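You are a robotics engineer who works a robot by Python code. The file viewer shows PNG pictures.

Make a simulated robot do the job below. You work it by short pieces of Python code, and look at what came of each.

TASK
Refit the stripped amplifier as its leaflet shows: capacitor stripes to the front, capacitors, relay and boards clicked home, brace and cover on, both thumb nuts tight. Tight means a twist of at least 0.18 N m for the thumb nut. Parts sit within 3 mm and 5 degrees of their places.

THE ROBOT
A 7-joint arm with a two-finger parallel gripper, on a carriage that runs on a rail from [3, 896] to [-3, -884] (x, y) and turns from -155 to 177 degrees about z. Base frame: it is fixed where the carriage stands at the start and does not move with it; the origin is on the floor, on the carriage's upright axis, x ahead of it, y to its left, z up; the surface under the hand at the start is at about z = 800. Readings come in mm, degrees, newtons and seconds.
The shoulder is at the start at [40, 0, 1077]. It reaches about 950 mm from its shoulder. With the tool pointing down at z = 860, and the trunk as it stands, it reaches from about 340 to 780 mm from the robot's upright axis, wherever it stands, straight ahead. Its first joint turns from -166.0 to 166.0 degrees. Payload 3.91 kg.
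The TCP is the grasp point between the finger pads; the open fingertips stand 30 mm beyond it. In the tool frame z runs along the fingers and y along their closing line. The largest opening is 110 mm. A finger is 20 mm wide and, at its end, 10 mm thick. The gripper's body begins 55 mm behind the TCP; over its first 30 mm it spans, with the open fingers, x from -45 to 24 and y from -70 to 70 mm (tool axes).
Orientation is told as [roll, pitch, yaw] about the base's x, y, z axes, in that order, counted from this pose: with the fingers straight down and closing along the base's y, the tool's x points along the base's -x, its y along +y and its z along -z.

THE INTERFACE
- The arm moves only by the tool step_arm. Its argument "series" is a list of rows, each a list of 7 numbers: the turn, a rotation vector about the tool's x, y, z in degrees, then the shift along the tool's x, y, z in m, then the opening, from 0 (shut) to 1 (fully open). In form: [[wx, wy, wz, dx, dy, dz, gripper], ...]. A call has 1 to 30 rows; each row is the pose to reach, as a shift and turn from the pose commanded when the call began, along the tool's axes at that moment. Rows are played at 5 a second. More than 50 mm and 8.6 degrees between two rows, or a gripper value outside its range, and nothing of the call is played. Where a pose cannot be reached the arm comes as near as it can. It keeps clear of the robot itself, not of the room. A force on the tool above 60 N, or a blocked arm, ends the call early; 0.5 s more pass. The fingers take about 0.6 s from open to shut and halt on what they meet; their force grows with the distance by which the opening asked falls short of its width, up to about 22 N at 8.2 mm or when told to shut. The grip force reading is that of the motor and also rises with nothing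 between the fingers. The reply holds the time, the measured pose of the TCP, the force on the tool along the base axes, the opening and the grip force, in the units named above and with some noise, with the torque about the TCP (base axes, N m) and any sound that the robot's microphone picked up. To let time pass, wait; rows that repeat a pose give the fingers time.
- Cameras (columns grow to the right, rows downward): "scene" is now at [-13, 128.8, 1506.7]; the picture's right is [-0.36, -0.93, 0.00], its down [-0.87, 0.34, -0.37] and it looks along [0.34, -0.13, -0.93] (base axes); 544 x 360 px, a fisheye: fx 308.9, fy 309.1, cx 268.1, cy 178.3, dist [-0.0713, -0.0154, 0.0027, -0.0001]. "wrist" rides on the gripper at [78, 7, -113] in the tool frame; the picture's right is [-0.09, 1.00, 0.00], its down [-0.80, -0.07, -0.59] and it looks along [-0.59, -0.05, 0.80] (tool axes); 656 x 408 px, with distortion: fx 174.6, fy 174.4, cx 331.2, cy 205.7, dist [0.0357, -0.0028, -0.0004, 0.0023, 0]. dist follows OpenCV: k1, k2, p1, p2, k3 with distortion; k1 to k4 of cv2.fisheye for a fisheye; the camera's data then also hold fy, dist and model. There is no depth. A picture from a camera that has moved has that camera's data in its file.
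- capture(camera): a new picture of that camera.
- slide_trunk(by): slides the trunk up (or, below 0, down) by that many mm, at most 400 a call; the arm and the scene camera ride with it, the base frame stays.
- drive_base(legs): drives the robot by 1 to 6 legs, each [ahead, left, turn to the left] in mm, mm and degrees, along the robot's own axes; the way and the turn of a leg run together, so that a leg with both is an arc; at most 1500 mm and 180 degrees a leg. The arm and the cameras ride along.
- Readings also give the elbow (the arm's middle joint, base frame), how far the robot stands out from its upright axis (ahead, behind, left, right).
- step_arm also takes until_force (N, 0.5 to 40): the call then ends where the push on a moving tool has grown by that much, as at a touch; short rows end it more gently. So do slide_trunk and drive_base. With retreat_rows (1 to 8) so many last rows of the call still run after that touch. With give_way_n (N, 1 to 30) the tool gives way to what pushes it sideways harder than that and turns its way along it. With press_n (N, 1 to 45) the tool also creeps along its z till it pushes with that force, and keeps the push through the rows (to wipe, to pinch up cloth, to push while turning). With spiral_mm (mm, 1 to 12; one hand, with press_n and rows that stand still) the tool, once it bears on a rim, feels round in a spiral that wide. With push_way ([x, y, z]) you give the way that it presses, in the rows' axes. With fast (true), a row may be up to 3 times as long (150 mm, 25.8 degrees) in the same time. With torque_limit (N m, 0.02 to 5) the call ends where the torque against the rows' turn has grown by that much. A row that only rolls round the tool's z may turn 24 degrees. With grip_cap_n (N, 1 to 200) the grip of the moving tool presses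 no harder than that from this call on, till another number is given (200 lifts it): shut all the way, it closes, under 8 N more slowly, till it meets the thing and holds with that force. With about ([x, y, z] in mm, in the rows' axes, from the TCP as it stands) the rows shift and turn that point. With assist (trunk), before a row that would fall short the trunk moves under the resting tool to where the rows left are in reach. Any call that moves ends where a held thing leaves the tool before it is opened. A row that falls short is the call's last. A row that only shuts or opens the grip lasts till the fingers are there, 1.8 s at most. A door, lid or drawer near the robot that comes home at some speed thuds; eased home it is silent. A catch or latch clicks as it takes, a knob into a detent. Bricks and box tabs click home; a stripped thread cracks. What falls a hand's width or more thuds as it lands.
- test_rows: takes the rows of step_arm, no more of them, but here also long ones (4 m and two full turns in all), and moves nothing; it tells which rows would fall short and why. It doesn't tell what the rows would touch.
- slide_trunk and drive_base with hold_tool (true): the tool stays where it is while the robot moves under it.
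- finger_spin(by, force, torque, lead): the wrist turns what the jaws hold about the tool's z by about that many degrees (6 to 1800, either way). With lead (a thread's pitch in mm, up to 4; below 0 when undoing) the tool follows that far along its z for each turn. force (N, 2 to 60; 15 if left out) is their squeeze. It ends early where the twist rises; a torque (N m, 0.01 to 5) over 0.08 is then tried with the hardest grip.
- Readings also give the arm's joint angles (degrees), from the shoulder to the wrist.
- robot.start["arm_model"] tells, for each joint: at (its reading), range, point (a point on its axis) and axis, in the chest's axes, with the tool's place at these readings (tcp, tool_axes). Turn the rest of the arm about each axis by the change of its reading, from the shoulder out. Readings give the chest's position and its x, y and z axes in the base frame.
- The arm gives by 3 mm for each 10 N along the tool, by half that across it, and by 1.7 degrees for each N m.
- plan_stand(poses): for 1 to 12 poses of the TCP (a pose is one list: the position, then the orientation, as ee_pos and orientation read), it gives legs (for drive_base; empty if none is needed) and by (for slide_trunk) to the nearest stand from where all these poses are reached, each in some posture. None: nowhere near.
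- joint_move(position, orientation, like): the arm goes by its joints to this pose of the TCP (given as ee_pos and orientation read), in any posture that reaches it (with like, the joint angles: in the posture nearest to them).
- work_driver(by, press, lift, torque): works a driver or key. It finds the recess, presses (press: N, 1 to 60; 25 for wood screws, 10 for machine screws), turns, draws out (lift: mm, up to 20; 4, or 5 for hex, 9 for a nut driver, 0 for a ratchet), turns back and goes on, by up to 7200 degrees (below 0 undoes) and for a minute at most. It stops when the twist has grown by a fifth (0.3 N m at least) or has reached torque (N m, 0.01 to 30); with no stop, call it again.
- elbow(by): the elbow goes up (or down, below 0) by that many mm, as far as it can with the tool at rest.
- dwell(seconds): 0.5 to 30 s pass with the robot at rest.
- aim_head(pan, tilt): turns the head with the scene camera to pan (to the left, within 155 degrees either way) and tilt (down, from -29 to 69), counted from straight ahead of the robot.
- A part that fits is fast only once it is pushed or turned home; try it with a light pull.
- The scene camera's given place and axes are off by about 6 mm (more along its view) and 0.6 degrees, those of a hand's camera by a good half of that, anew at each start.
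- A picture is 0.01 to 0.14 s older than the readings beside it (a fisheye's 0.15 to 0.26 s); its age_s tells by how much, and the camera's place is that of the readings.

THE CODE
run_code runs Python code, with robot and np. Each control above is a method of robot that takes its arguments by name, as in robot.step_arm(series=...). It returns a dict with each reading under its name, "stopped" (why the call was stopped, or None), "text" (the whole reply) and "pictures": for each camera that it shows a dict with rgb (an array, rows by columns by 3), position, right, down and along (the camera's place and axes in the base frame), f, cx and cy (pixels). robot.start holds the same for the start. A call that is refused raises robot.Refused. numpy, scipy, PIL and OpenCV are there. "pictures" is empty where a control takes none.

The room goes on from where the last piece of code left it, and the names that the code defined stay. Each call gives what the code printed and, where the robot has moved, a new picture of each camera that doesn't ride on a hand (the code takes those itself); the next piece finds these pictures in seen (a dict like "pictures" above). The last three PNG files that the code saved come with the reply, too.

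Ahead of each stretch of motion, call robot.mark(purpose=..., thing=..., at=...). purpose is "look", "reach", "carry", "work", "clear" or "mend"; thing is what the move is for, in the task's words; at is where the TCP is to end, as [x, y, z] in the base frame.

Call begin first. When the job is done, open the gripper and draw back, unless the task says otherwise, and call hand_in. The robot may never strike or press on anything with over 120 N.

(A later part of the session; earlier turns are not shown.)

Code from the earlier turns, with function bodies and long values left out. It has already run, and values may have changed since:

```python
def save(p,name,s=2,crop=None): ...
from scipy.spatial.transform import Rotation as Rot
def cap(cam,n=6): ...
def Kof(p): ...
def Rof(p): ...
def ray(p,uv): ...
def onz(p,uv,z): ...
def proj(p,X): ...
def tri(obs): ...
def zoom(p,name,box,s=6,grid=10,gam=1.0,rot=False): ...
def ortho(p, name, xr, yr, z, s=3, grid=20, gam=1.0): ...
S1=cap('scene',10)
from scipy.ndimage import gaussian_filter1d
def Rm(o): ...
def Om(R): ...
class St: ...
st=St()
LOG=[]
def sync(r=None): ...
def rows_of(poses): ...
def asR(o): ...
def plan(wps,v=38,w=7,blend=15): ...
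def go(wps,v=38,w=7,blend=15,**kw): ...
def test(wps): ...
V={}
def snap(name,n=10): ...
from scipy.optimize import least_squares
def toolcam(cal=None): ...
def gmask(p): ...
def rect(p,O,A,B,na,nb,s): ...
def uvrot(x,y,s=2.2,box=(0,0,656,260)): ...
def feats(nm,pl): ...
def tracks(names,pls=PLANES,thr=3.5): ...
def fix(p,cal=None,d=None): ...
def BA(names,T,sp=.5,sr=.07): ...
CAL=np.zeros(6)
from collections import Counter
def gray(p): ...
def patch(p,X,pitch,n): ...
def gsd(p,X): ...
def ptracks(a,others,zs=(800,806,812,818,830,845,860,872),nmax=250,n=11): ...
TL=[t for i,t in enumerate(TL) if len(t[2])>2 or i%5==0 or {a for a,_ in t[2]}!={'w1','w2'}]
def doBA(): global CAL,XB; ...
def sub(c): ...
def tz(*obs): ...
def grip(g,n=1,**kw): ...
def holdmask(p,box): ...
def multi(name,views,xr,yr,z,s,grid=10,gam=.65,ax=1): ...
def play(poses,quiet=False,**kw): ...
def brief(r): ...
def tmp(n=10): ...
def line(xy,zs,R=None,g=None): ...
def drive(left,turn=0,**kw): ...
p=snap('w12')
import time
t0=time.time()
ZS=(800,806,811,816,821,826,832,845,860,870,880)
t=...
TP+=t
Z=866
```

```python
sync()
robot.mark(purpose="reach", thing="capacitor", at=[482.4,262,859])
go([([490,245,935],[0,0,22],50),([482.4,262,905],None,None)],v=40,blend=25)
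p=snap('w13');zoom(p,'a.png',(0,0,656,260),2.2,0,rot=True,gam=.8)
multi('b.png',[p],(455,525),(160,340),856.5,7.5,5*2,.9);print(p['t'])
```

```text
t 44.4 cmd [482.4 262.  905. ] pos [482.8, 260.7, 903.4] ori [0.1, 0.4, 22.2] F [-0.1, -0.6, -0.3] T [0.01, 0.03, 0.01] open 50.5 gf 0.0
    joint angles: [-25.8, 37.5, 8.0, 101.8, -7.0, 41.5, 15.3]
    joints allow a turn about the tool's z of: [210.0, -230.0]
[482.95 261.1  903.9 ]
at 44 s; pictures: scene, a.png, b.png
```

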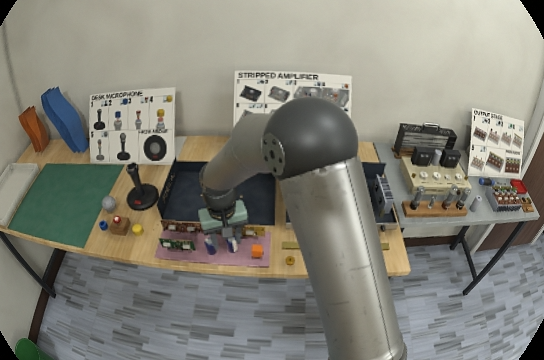

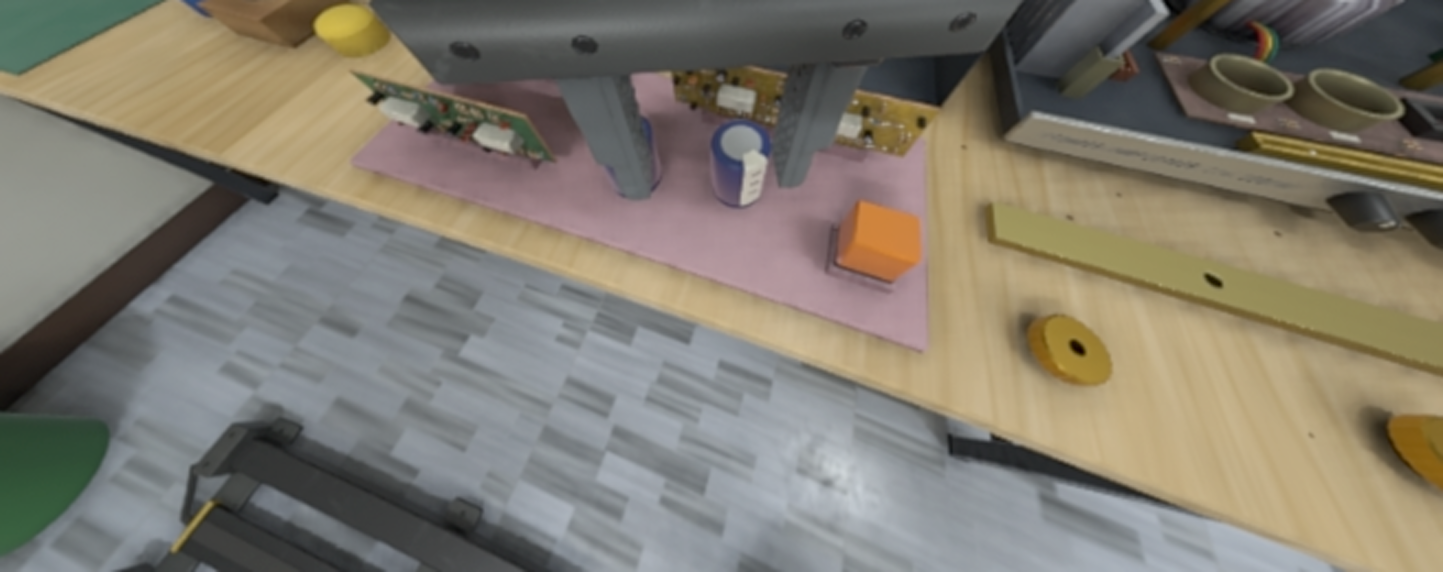

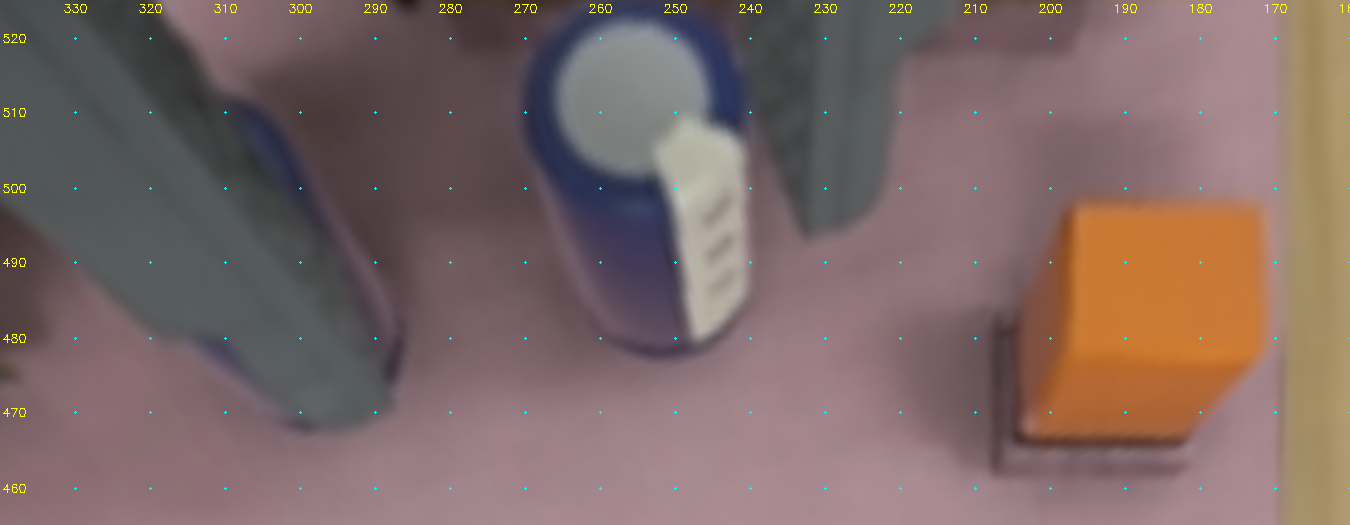

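```python
s=cap('scene',8)
multi('a.png',[S1,s],(440,640),(130,520),803,3,20,.8,0)
p2=tmp();multi('b.png',[p,p2],(470,540),(225,290),856.5,10,5,.9)
print(LOG[-1]['text'])
```

```text
t: 44.4
ee_pos: [482.8, 260.7, 903.4]
orientation: [0.1, 0.4, 22.2]
ft_force: [-0.1, -0.6, -0.3]
torque: [0.01, 0.03, 0.01]
opening: 50.5
gripper_force: 0.0
joint angles: [-25.8, 37.5, 8.0, 101.8, -7.0, 41.5, 15.3]
elbow: [270.2, 103.8, 1353.8]
joints allow a turn about the tool's z of: [210.0, -230.0]
trunk travel left (down, up): [-522.0, 68.0]
robot x, y, heading: [-2.0, -16.1, -0.1]
stands out: [546.0, 209.0, 1122.0, 1079.0]
chest position: [-0.9, -15.6, 1076.2]
chest axes: [[1.0, 0.0022, 0.0], [-0.0022, 1.0, 0.0001], [0.0, -0.0001, 1.0]]
head pan, tilt: [2.1, 41.9]
at 44 s; pictures: a.png, b.png
```

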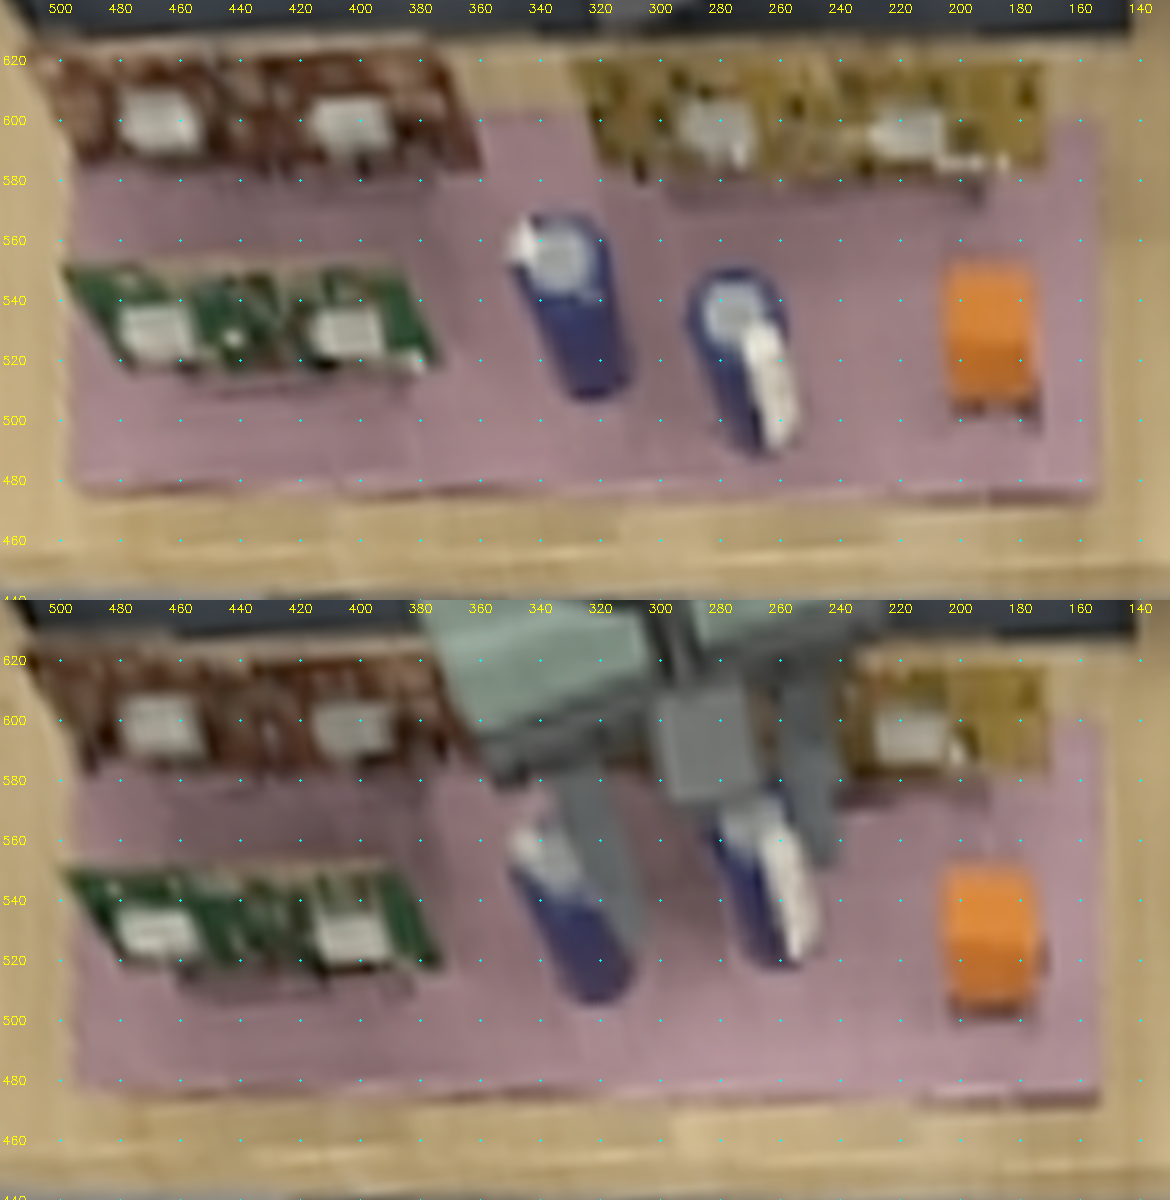

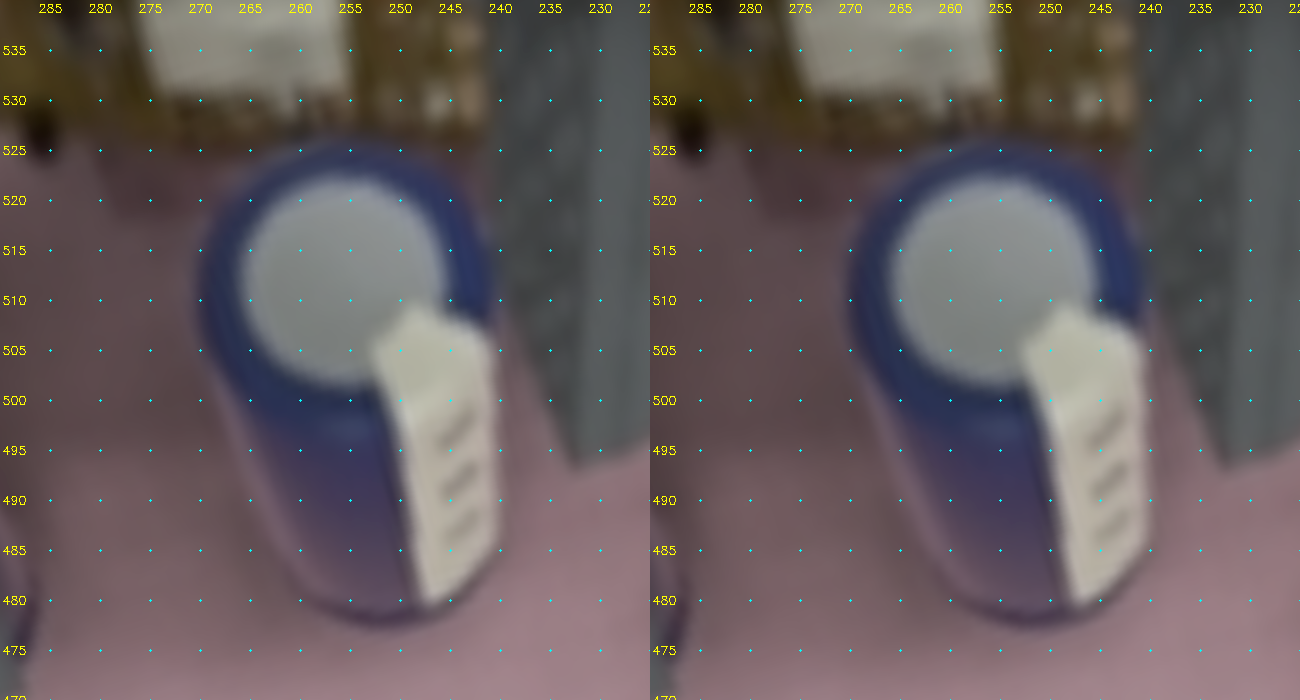

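```python
robot.mark(purpose="reach", thing="capacitor", at=[511.8,255.8,859])
go([([511.5,256.3,898],[0,0,24],46)],v=28,quiet=True)
p=snap('w14')
def capfit(p,xy,z,show=None):
    s=8;xr=(xy[0]-22,xy[0]+22);yr=(xy[1]-22,xy[1]+22);a=ortho(p,None,xr,yr,z,s,0).astype(np.float32)
    Rr=a[...,0]; c=np.array([22.*s,22.*s]); th=np.radians(np.arange(0,360,3.)); rr=np.arange(6,14,.125)
    from scipy.ndimage import map_coordinates as mc
    for it in range(4):
        pr=mc(Rr,[c[0]-s*np.outer(np.cos(th),rr),c[1]-s*np.outer(np.sin(th),rr)],order=1)
        g=-gaussian_filter1d(pr,3,axis=1,order=1);r_=rr[g.argmax(1)];w=g.max(1)
        P=np.c_[r_*np.cos(th),r_*np.sin(th)][w>.5*np.median(w)]
        f=least_squares(lambda x:np.linalg.norm(P-x[:2],axis=1)-x[2],[0,0,10],loss='cauchy',f_scale=.15);c=c-f.x[:2]*s
    th=np.radians(np.arange(0,360,1.));rr=np.arange(11.3,12.6,.25)*f.x[2]/10
    pr=mc(Rr,[c[0]-s*np.outer(np.cos(th),rr),c[1]-s*np.outer(np.sin(th),rr)],order=1).mean(1)
    w=np.clip((pr-(np.median(pr)*.6+pr.max()*.4))/(.2*(pr.max()-np.median(pr))),0,1)
    return np.array([xr[1]-c[0]/s,yr[1]-c[1]/s]),round(f.x[2],2),round(np.degrees(np.angle((w*np.exp(1j*th)).sum()))%360,1)
print(capfit(V['w13'],(512,256),856.5),capfit(V['w5'],(482,262),856.5),capfit(V['w4'],(482,262),856.5),capfit(V['w0'],(499.5,315.5),856.5))
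c,rad,ang=capfit(p,(512,256),856.5);print(c,rad,ang,p['t'])
if np.linalg.norm(c-p['t'][:2])<3 and 9<rad<11.5:
    xy=st.p[:2]+c-p['t'][:2]
    go([([*xy,860],None,None)],v=25,quiet=True); grip(0)
    p=tmp();print(capfit(p,p['t'][:2],856.5),p['t']);zoom(p,'a.png',(180,100,480,240),4,0,rot=True,gam=.8);Gc=p
```

```text
(array([511.84, 255.67]), np.float64(10.22), np.float64(226.0)) (array([482.73, 261.97]), np.float64(10.09), np.float64(222.2)) (array([482.04, 262.12]), np.float64(10.16), np.float64(222.2)) (array([499.93, 315.85]), np.float64(10.17), np.float64(65.7))
[513.5  256.43] 10.19 225.6 [514.04 256.38 897.6 ]
t 46.7 cmd [511.  256.4 860. ] pos [511.6, 254.9, 858.9] ori [0.2, 0.3, 24.1] F [-0.5, 0.0, -0.4] T [-0.01, -0.02, 0.01] open 29.3 gf 22.3
    mean force: [-0.07, 0.29, 0.0]
    joint angles: [-24.1, 44.4, 7.6, 97.2, -8.1, 39.2, 12.0]
    joints allow a turn about the tool's z of: [210.0, -220.0]
(array([512.61, 256.11]), np.float64(10.06), np.float64(225.5)) [512.44 255.88 859.19]
at 47 s; pictures: scene, a.png
```

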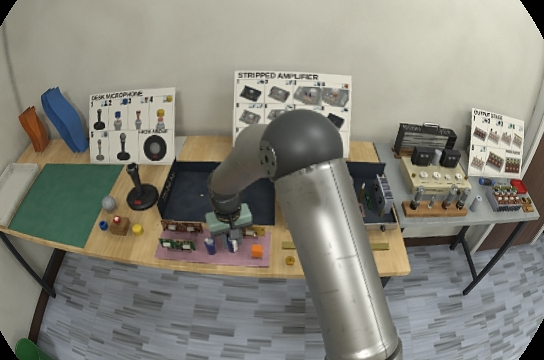

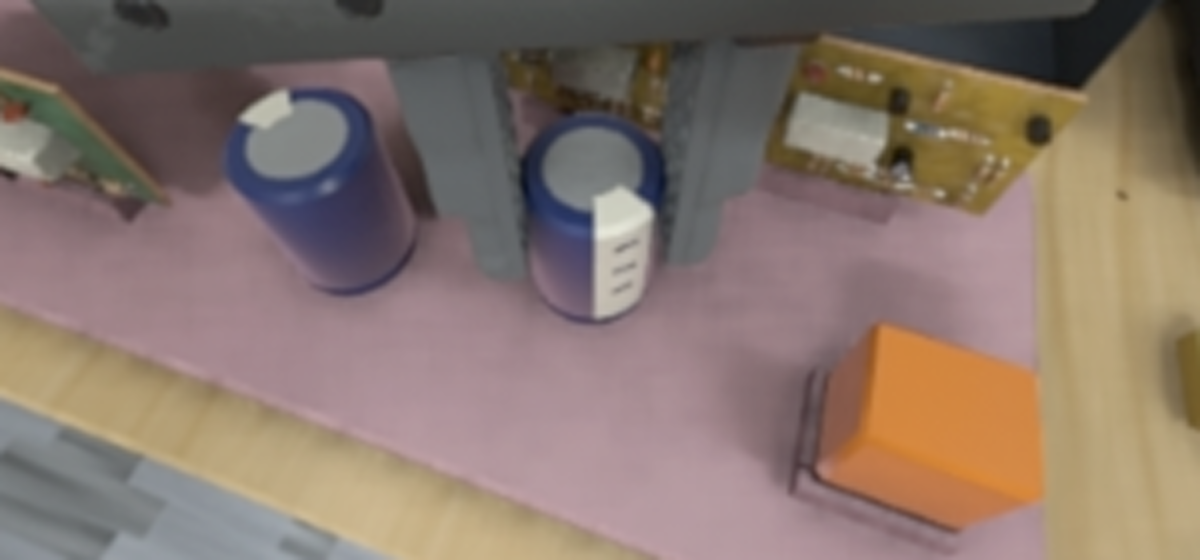

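```python
robot.mark(purpose="carry", thing="capacitor", at=[670,-77,872])
go([([511,256,915],[0,0,22],None),([530,215,945],[0,0,15],None),([660,-57,945],[0,0,-18],None),([669.7,-77.3,925],[0,0,-20],None),([669.7,-77.3,895],None,None)],v=36,blend=25)
p=snap('w15');holdmask(p,((-18,18),(-18,18),(-2,58)));zoom(p,'a.png',(0,0,656,260),2.2,0,rot=True,gam=.8)
print(capfit(p,p['t'][:2],p['t'][2]-2.7),p['t'])
def locate(nm,others,zs=ZS):
    global TP
    t=ptracks(nm,others,zs=zs,nmax=200);TP+=t
    global CAL,XB
    names=list(V);cal,D,XB,cnt=BA(names,TP+TL);CAL=cal
    for a,d in zip(names,D): V[a]['d']=d;fix(V[a])
    print(nm,cnt[nm],V[nm]['d'],'t',V[nm]['t'],Om(V[nm]['Rt']))
locate('w15',['w3','w6','w7','w9','w10','w11','w12'])
print(capfit(p,p['t'][:2],p['t'][2]-2.7))
multi('b.png',[p],(635,705),(-155,-5),831.4,8,5,.8)
```

```text
t 50.1 cmd [669.7 -77.3 895. ] pos [671.4, -77.7, 894.1] ori [-0.1, 0.1, -19.7] F [-0.6, 0.2, 0.3] T [0.0, 0.01, 0.0] open 29.3 gf 22.1
    joint angles: [3.7, 52.1, -3.3, 73.9, 3.0, 54.4, 12.4]
    joints allow a turn about the tool's z of: [190.0, -210.0]
(array([672.5 , -77.47]), np.float64(10.06), np.float64(181.7)) [672.23 -77.5  894.09]
rms 0.18917116479436472 cal [-0.36 -0.53 -1.91 -0.04  0.19 -0.12] sd [0.45 0.28 0.64 0.08 0.06 0.05]
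w15 54 [-0.28  0.06  0.81 -0.03  0.04 -0.01] t [671.94 -77.45 894.89] [ -0.25   0.18 -19.7 ]
(array([672.36, -77.39]), np.float64(10.09), np.float64(181.8))
at 50 s; pictures: scene, a.png, b.png
```

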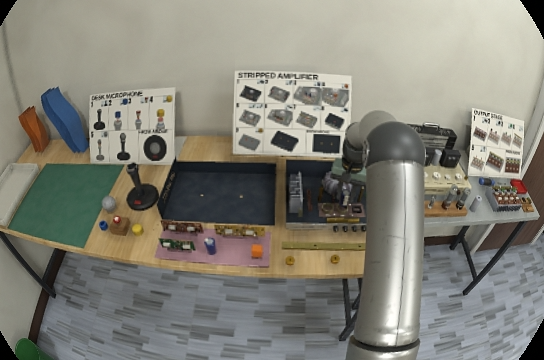

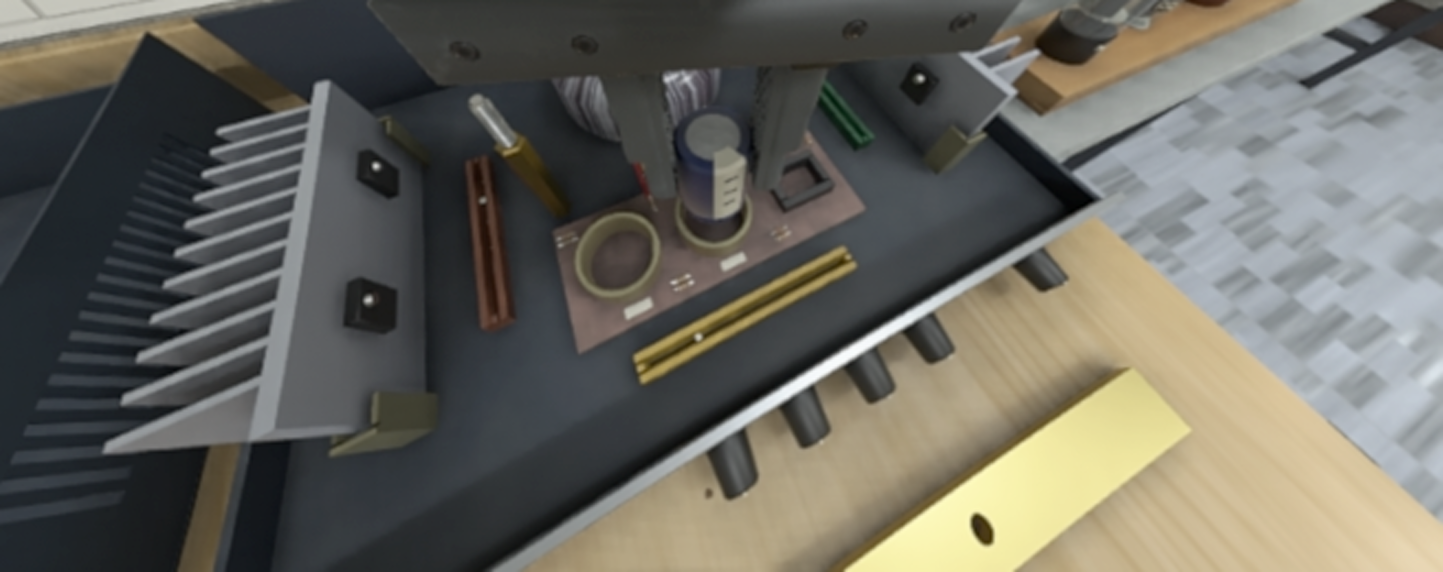

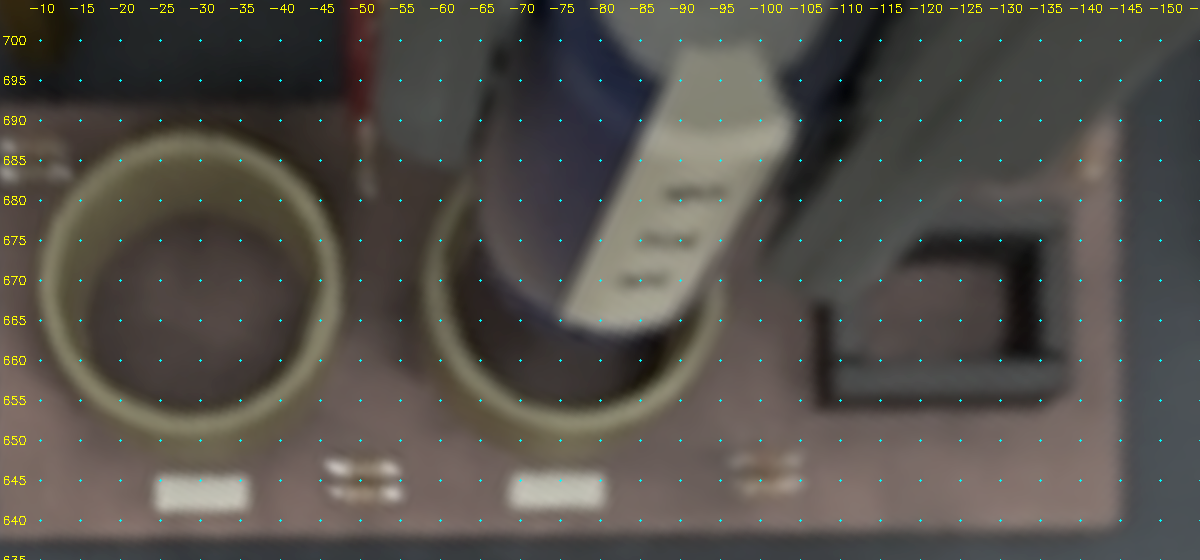

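```python
robot.mark(purpose="work", thing="capacitor", at=[670,-77,871])
r=play(line((667.4,-76.6),(893,889,885,881,878,875,872,870,868,866,864),R=[0,0,-20.8]),until_force=22)
p=tmp();zoom(p,'a.png',(180,100,480,240),4,0,rot=True,gam=.8);print(capfit(p,p['t'][:2],p['t'][2]-2.7),p['t'])
```

```text
t 52.6 cmd [667.4 -76.6 864. ] pos [669.7, -77.7, 867.8] ori [0.2, 0.1, -20.5] F [1.4, 0.2, 10.1] T [0.02, 0.02, 0.03] open 29.3 gf 22.1
    joint angles: [3.9, 54.1, -3.1, 74.8, 3.5, 51.4, 12.7]
    joints allow a turn about the tool's z of: [190.0, -220.0]
    heard: snap
(array([670.36, -77.15]), np.float64(10.07), np.float64(181.1)) [669.88 -77.25 868.3 ]
at 53 s; pictures: scene, a.png
```

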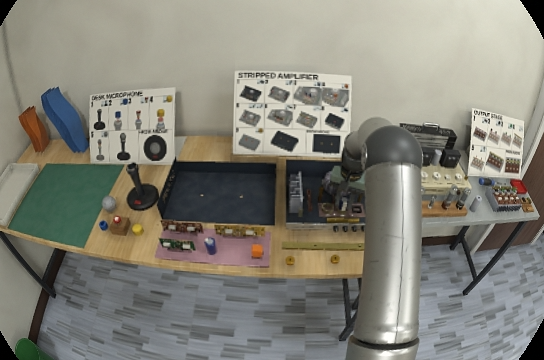

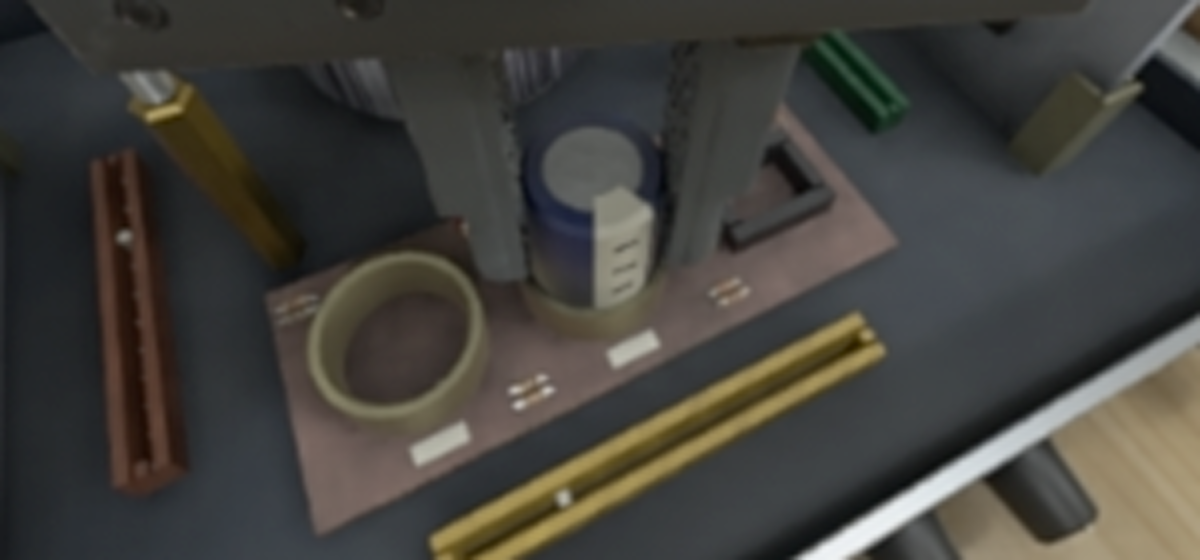

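```python
def pull(dz=1.6):
    z0=st.p[2]+max(0,st.r['ft_force'][2])*.3
    r=play(line(st.p[:2],(z0+dz,)*4)); return r['mean force'][2] if 'mean force' in r else r['ft_force'][2]
f=pull(2.2);print(f)
if f<-2:
    robot.mark(purpose="clear", thing="capacitor", at=[668,-77,930])
    grip(44,quiet=True)
    robot.mark(purpose="reach", thing="second capacitor", at=[500,316,859])
    go([([667,-76.6,915],None,None),([645,-50,945],[0,0,-23],None),([510,295,935],[0,0,-44],48),([499.6,316.5,905],[0,0,-45],None)],v=38,blend=25)
    p=snap('w16');zoom(p,'a.png',(0,0,656,260),2.2,0,rot=True,gam=.8)
    print(capfit(p,(500,316),856.5),p['t'])
```

```text
t 53.5 cmd [667.4 -76.6 869.2] pos [669.8, -77.7, 867.8] ori [0.1, 0.2, -20.5] F [0.4, 0.0, -2.0] T [0.01, -0.03, 0.0] open 29.3 gf 22.0
    mean force: [0.41, 0.2, -1.39]
    joint angles: [3.8, 54.0, -3.2, 74.9, 3.5, 51.5, 12.8]
    joints allow a turn about the tool's z of: [190.0, -220.0]
-1.39
at 54 s; pictures: scene
```

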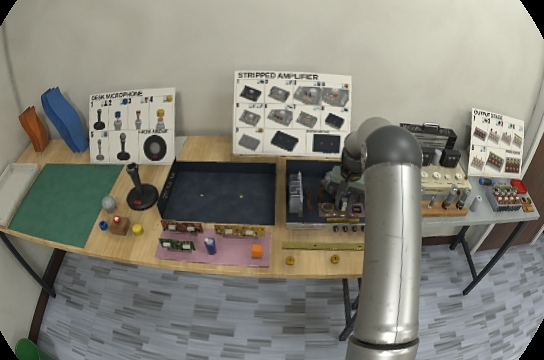

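```python
f=pull(.9);print(f)
if f<-2:
    robot.mark(purpose="clear", thing="capacitor", at=[668,-77,930])
    grip(44,quiet=True)
    robot.mark(purpose="reach", thing="second capacitor", at=[500,316,859])
    go([([667,-76.6,915],None,None),([645,-50,945],[0,0,-23],None),([510,295,935],[0,0,-44],48),([499.6,316.5,905],[0,0,-45],None)],v=38,blend=25)
    p=snap('w16');zoom(p,'a.png',(0,0,656,260),2.2,0,rot=True,gam=.8)
    print(capfit(p,(500,316),856.5),p['t'])
```

```text
t 54.4 cmd [667.4 -76.6 870.1] pos [669.8, -77.7, 867.8] ori [0.1, 0.2, -20.5] F [-0.3, -0.8, -2.6] T [0.0, 0.0, -0.02] open 29.3 gf 21.5
    mean force: [0.01, 0.14, -3.2]
    joint angles: [3.8, 54.0, -3.2, 74.9, 3.5, 51.5, 12.8]
    joints allow a turn about the tool's z of: [190.0, -220.0]
-3.2
t 58.8 cmd [499.6 316.5 905. ] pos [503.0, 319.5, 904.9] ori [-0.3, 0.2, -44.6] F [0.1, 0.5, 1.1] T [-0.01, 0.02, 0.0] open 47.4 gf 0.2
    joint angles: [-40.9, 42.8, -7.5, 91.1, 7.2, 46.9, 75.2]
    joints allow a turn about the tool's z of: [130.0, -290.0]
(array([501.11, 315.84]), np.float64(10.23), np.float64(65.8)) [502.25 318.45 905.18]
at 59 s; pictures: scene, a.png
```

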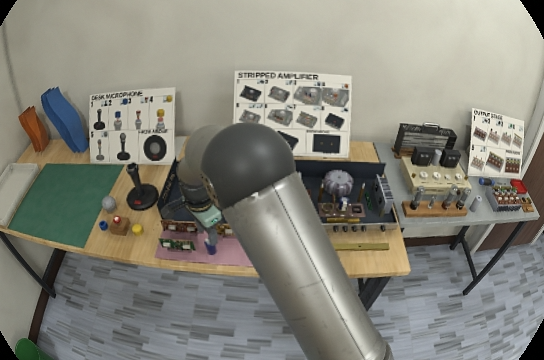

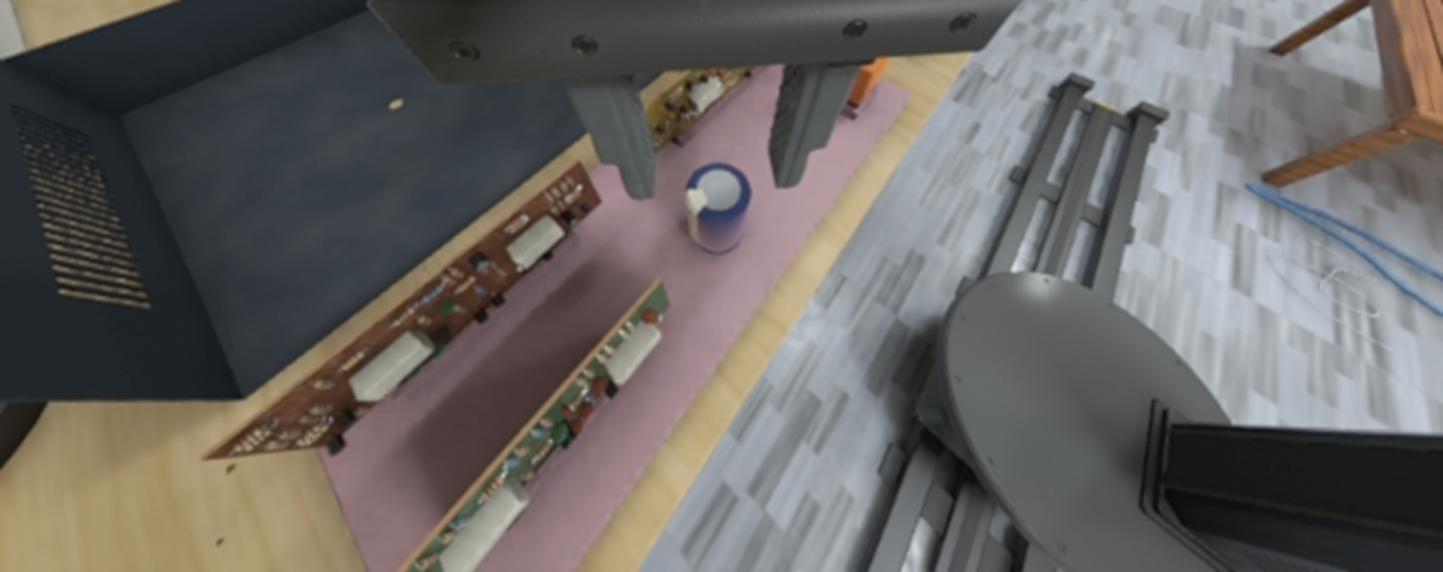

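```python
def soft(k=.5):
    r=st.r; st.p=st.p+k*(np.array(r['ee_pos'])-st.p)
    st.R=Rot.from_rotvec(k*Rot.from_matrix(Rm(r['orientation'])@st.R.T).as_rotvec()).as_matrix()@st.R
soft(.7)
c,rad,ang=capfit(p,(500,316),856.5)
xy=st.p[:2]+c-p['t'][:2]
go([([*xy,892],None,None),([*xy,859.5],None,None)],v=25,quiet=True)
p=snap('w17');grip(0)
q=tmp();c,rad,ang=capfit(q,q['t'][:2],856.5);print(c,rad,ang,q['t']);dzc=q['t'][2]-856.5
if 28<st.r['opening']<32:
    yaw=st.r['orientation'][2]+180.6-ang
    robot.mark(purpose="carry", thing="second capacitor", at=[669.5,-29,868])
    go([([500,316,915],[0,0,-42],None),([520,270,948],[0,0,-28],None),([660,-15,948],[0,0,yaw-6],None),([669.4,-29,925],[0,0,yaw],None),([669.4,-29,895],None,None)],v=36,w=8,blend=25)
    p=snap('w18');holdmask(p,((-18,18),(-18,18),(-2,58)));zoom(p,'a.png',(0,0,656,260),2.2,0,rot=True,gam=.8)
    locate('w18',['w3','w6','w7','w9','w10','w11','w12','w15'])
    print(capfit(p,p['t'][:2],p['t'][2]-dzc))
    multi('b.png',[p],(635,705),(-85,25),831.4,8,5,.8)
```

```text
t 60.9 cmd [500.8 316.  859.5] pos [498.9, 315.2, 859.5] ori [-0.3, 0.3, -44.6] F [-0.2, 1.8, 0.6] T [0.03, -0.04, 0.01] open 29.5 gf 21.7
    mean force: [-0.07, 0.3, 0.29]
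    joint angles: [-40.3, 46.7, -6.9, 92.4, 7.9, 41.8, 74.4]
    joints allow a turn about the tool's z of: [130.0, -290.0]
[498.92 314.79] 10.2 65.8 [498.83 314.67 859.9 ]
t 65.0 cmd [669.4 -29.  895. ] pos [666.2, -31.8, 894.8] ori [0.1, -0.3, 69.9] F [0.6, -0.3, 0.3] T [0.01, 0.02, -0.01] open 29.5 gf 22.0
    joint angles: [11.5, 51.8, 16.3, 76.8, -15.5, 53.6, -61.7]
    joints allow a turn about the tool's z of: [270.0, -130.0]
rms 0.1712306706955636 cal [-0.74 -0.92 -0.66 -0.04  0.29 -0.12] sd [0.36 0.25 0.63 0.07 0.05 0.05]
w18 50 [-0.19  0.01 -0.7  -0.03 -0.    0.05] t [666.32 -32.17 893.55] [ 0.15 -0.24 69.98]
(array([666.04, -32.49]), np.float64(10.12), np.float64(180.9))
at 65 s; pictures: scene, a.png, b.png
```

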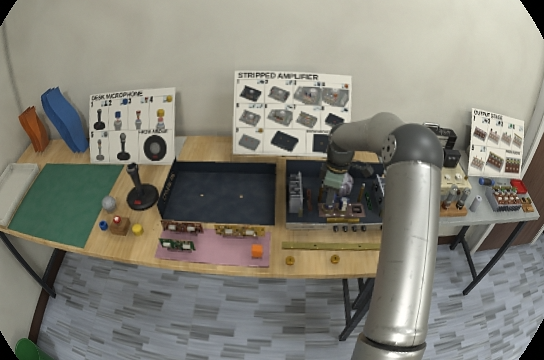

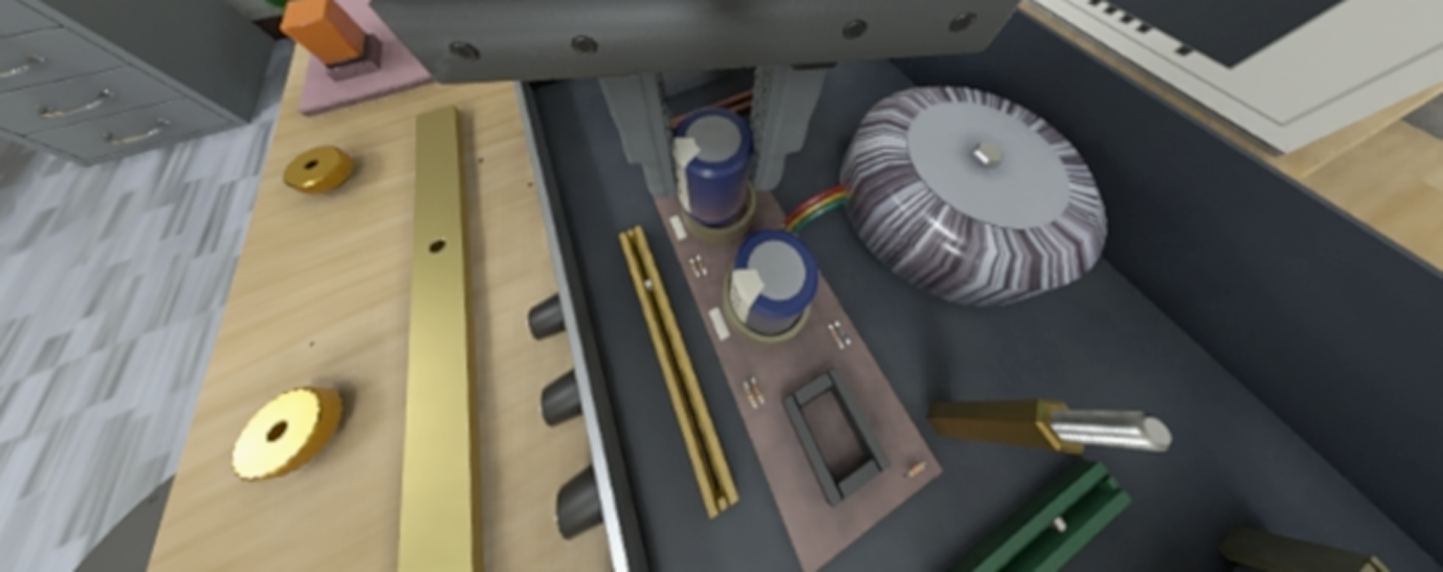

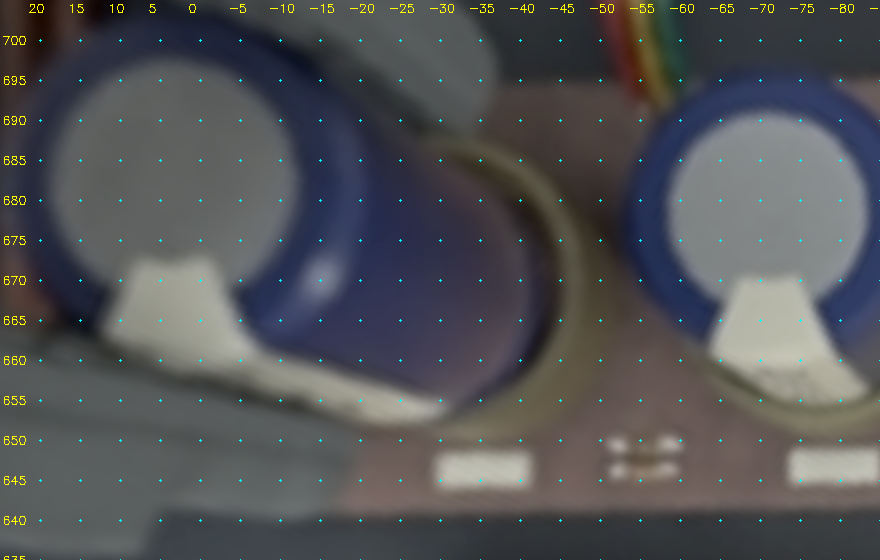

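```python
robot.mark(purpose="work", thing="second capacitor", at=[669.5,-29,868])
xy=st.p[:2]+[3.4,3.3]
play(line(xy,(892,889.5)))
q=tmp(4);c=capfit(q,q['t'][:2],q['t'][2]-dzc)[0];c1=capfit(q,(670,-77),865.5);print(c,c1,capfit(p,(670,-77),865.5))
e=np.array([669.4,-29.2])+(c1[0]-capfit(p,(670,-77),865.5)[0])-c;print(e)
if np.linalg.norm(e)<3:
    r=play(line(xy+e,(887,883,879,875,872,870,868,866,864)),until_force=22)
    q=tmp();zoom(q,'a.png',(180,80,480,240),4,0,rot=True,gam=.8);print(capfit(q,q['t'][:2],q['t'][2]-dzc),q['t'])
```

```text
t 65.8 cmd [672.8 -25.7 889.5] pos [670.5, -28.0, 889.5] ori [0.1, -0.3, 69.9] F [0.2, -1.0, -0.6] T [0.0, -0.03, -0.02] open 29.5 gf 22.0
    joint angles: [10.9, 52.9, 16.2, 75.6, -15.6, 53.7, -61.4]
    joints allow a turn about the tool's z of: [270.0, -130.0]
[670.42 -28.79] (array([669.95, -77.18]), np.float64(10.0), np.float64(180.4)) (array([669.79, -77.26]), np.float64(10.0), np.float64(180.9))
[-0.86 -0.33]
t 68.0 cmd [671.9 -26.  864. ] pos [670.0, -29.6, 868.2] ori [-0.2, -0.4, 69.9] F [1.8, 0.9, 8.3] T [0.01, -0.07, -0.02] open 29.5 gf 21.2
    joint angles: [10.8, 54.5, 15.8, 76.0, -16.1, 51.3, -61.1]
    joints allow a turn about the tool's z of: [270.0, -130.0]
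    heard: snap
(array([670.01, -30.09]), np.float64(10.13), np.float64(181.0)) [670.23 -29.76 868.37]
at 68 s; pictures: scene, a.png
```

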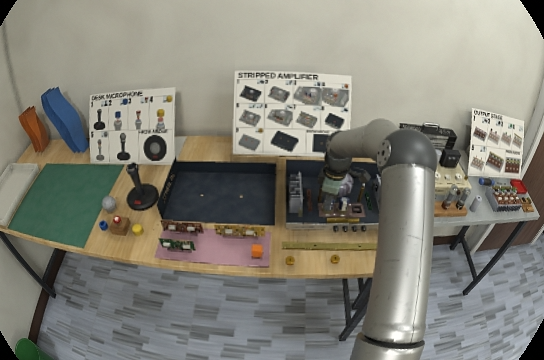

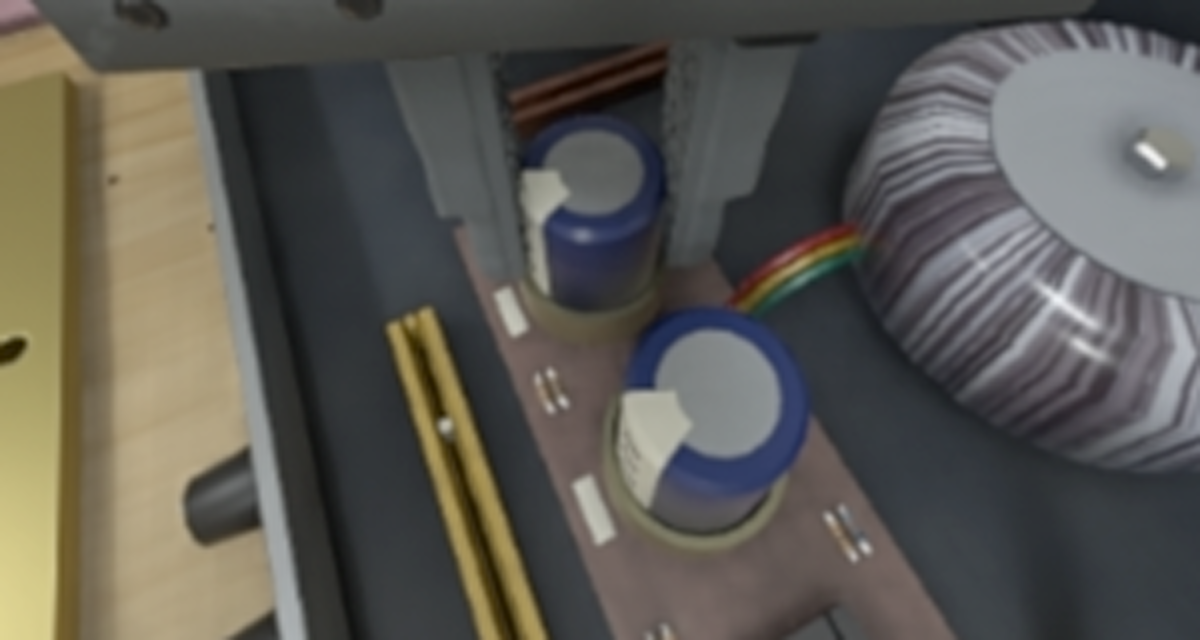

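```python
f=pull(3.3);print(f)
if f<-1.8:
    robot.mark(purpose="clear", thing="second capacitor", at=[670,-29,925])
    grip(44,quiet=True);soft(.7)
    robot.mark(purpose="reach", thing="relay", at=[490,183.5,857])
    go([([*st.p[:2],915],None,None),([640,-5,945],[0,0,74],None),([500,172,930],[0,0,90],42),([490,183.5,900],[0,0,90],None)],v=38,blend=25)
    p=snap('w19');zoom(p,'a.png',(0,0,656,260),2.2,0,rot=True,gam=.8)
    locate('w19',['w0','w4','w5','w13','w14','w16','w17'],zs=(800,804,812,825,840,851,862))
    multi('b.png',['w19','w14','w5'],(465,515),(158,208),851.4,9,5,.9)
```

```text
t 68.8 cmd [671.9 -26.  869.8] pos [670.2, -29.6, 868.2] ori [0.0, -0.3, 69.9] F [0.5, 0.0, -1.5] T [-0.03, -0.07, 0.0] open 29.5 gf 21.8
    mean force: [0.4, 0.1, -2.51]
    joint angles: [10.8, 54.6, 15.7, 75.9, -16.0, 51.7, -61.2]
    joints allow a turn about the tool's z of: [270.0, -130.0]
-2.51
t 72.0 cmd [490.  183.5 900. ] pos [490.6, 183.0, 903.0] ori [0.1, 0.1, 90.0] F [0.6, 0.6, -0.1] T [0.01, -0.01, 0.0] open 41.2 gf 0.1
    joint angles: [-6.5, 35.8, 21.8, 108.7, -20.0, 39.5, -49.7]
    joints allow a turn about the tool's z of: [290.0, -160.0]
rms 0.2450653823858891 cal [-0.56 -0.89 -0.83 -0.06  0.29 -0.12] sd [0.34 0.25 0.63 0.07 0.05 0.05]
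w19 8 [-0.14 -0.21 -0.36 -0.01  0.01  0.01] t [490.08 181.99 902.25] [ 0.18  0.11 90.05]
at 72 s; pictures: scene, a.png, b.png
```

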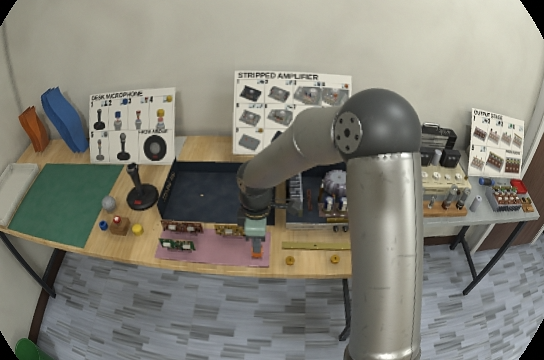

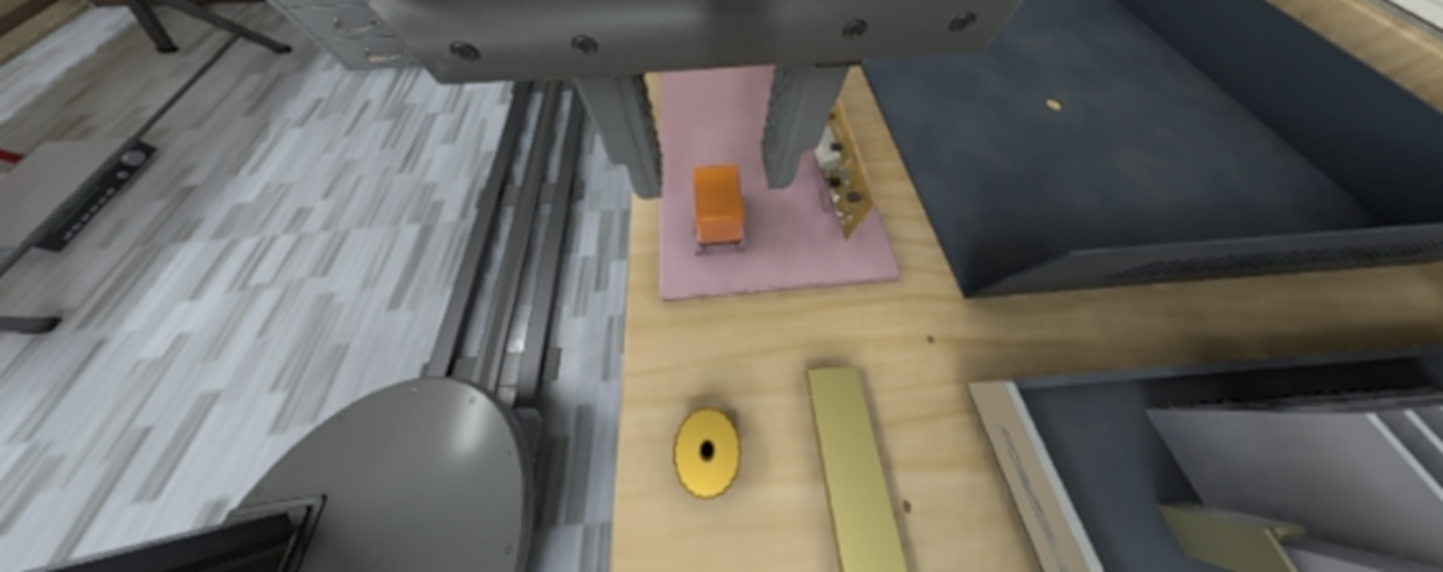

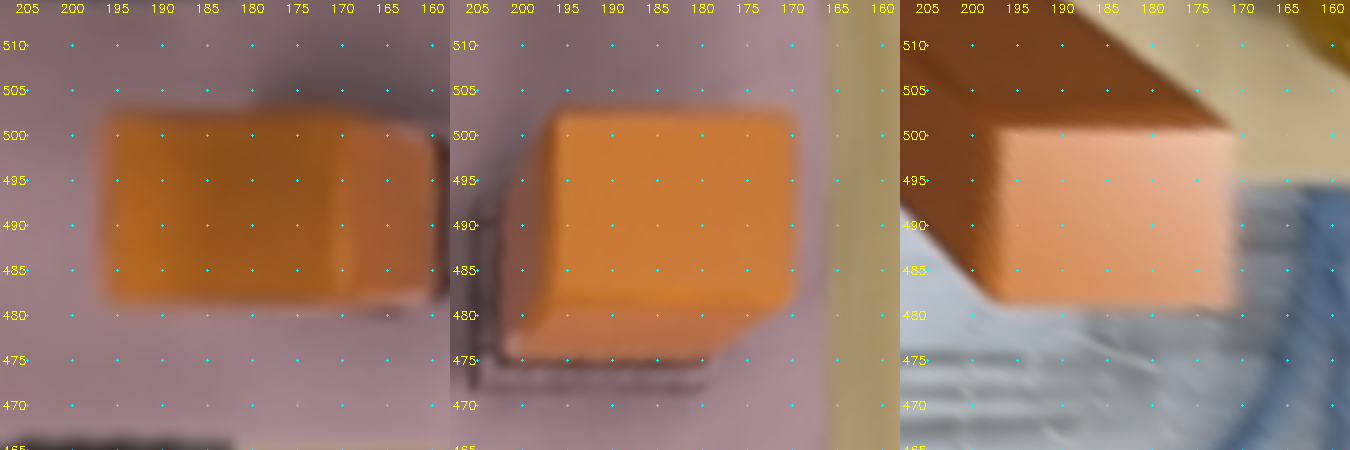

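```python
soft(.7)
xy=st.p[:2]+np.array([491.7,183.3])-p['t'][:2]
go([([*xy,888],[0,0,89.7],None),([*xy,857],None,None)],v=25,quiet=True)
grip(0);q=tmp();zr=q['t'][2]-851.4;print(q['t'])
if 18<st.r['opening']<23:
    robot.mark(purpose="carry", thing="relay", at=[670.5,-127.5,866])
    go([([*xy,905],None,None),([515,145,945],None,None),([660,-110,945],[0,0,90.6],None),([670.5,-127.5,925],None,None),([670.5,-127.5,890],None,None)],v=36,blend=25)
    p=snap('w20');holdmask(p,((-16,16),(-13,13),(2,58)));zoom(p,'a.png',(180,80,480,240),4,0,rot=True,gam=.7)
    locate('w20',['w3','w6','w7','w9','w10','w11','w12','w15','w18'])
    multi('b.png',['w18','w20','w20'],(645,695),(-153,-103),[825,825,p['t'][2]-zr],9,5,.6)
```

```text
t 73.8 cmd [492.  184.5 857. ] pos [491.8, 182.4, 855.9] ori [0.2, 0.1, 90.0] F [-0.6, -0.3, 0.2] T [-0.02, 0.01, 0.0] open 21.3 gf 21.7
    mean force: [0.09, 0.04, -0.41]
    joint angles: [-8.6, 41.3, 19.2, 108.4, -22.5, 34.3, -47.7]
    joints allow a turn about the tool's z of: [290.0, -160.0]
[491.53 182.82 855.78]
t 77.2 cmd [ 670.5 -127.5  890. ] pos [670.3, -128.2, 889.4] ori [0.0, -0.1, 90.7] F [0.7, -0.2, -0.3] T [-0.02, 0.0, -0.02] open 21.2 gf 21.8
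    joint angles: [21.7, 54.9, 20.1, 72.6, -19.7, 55.9, -88.9]
    joints allow a turn about the tool's z of: [300.0, -100.0]
rms 0.24943858119664453 cal [-0.53 -0.86 -1.13 -0.08  0.29 -0.12] sd [0.29 0.23 0.63 0.06 0.05 0.04]
w20 49 [-0.38  0.41 -0.26  0.    0.12  0.07] t [ 671.21 -128.12  888.7 ] [ 0.11 -0.1  90.7 ]
at 77 s; pictures: scene, a.png, b.png
```

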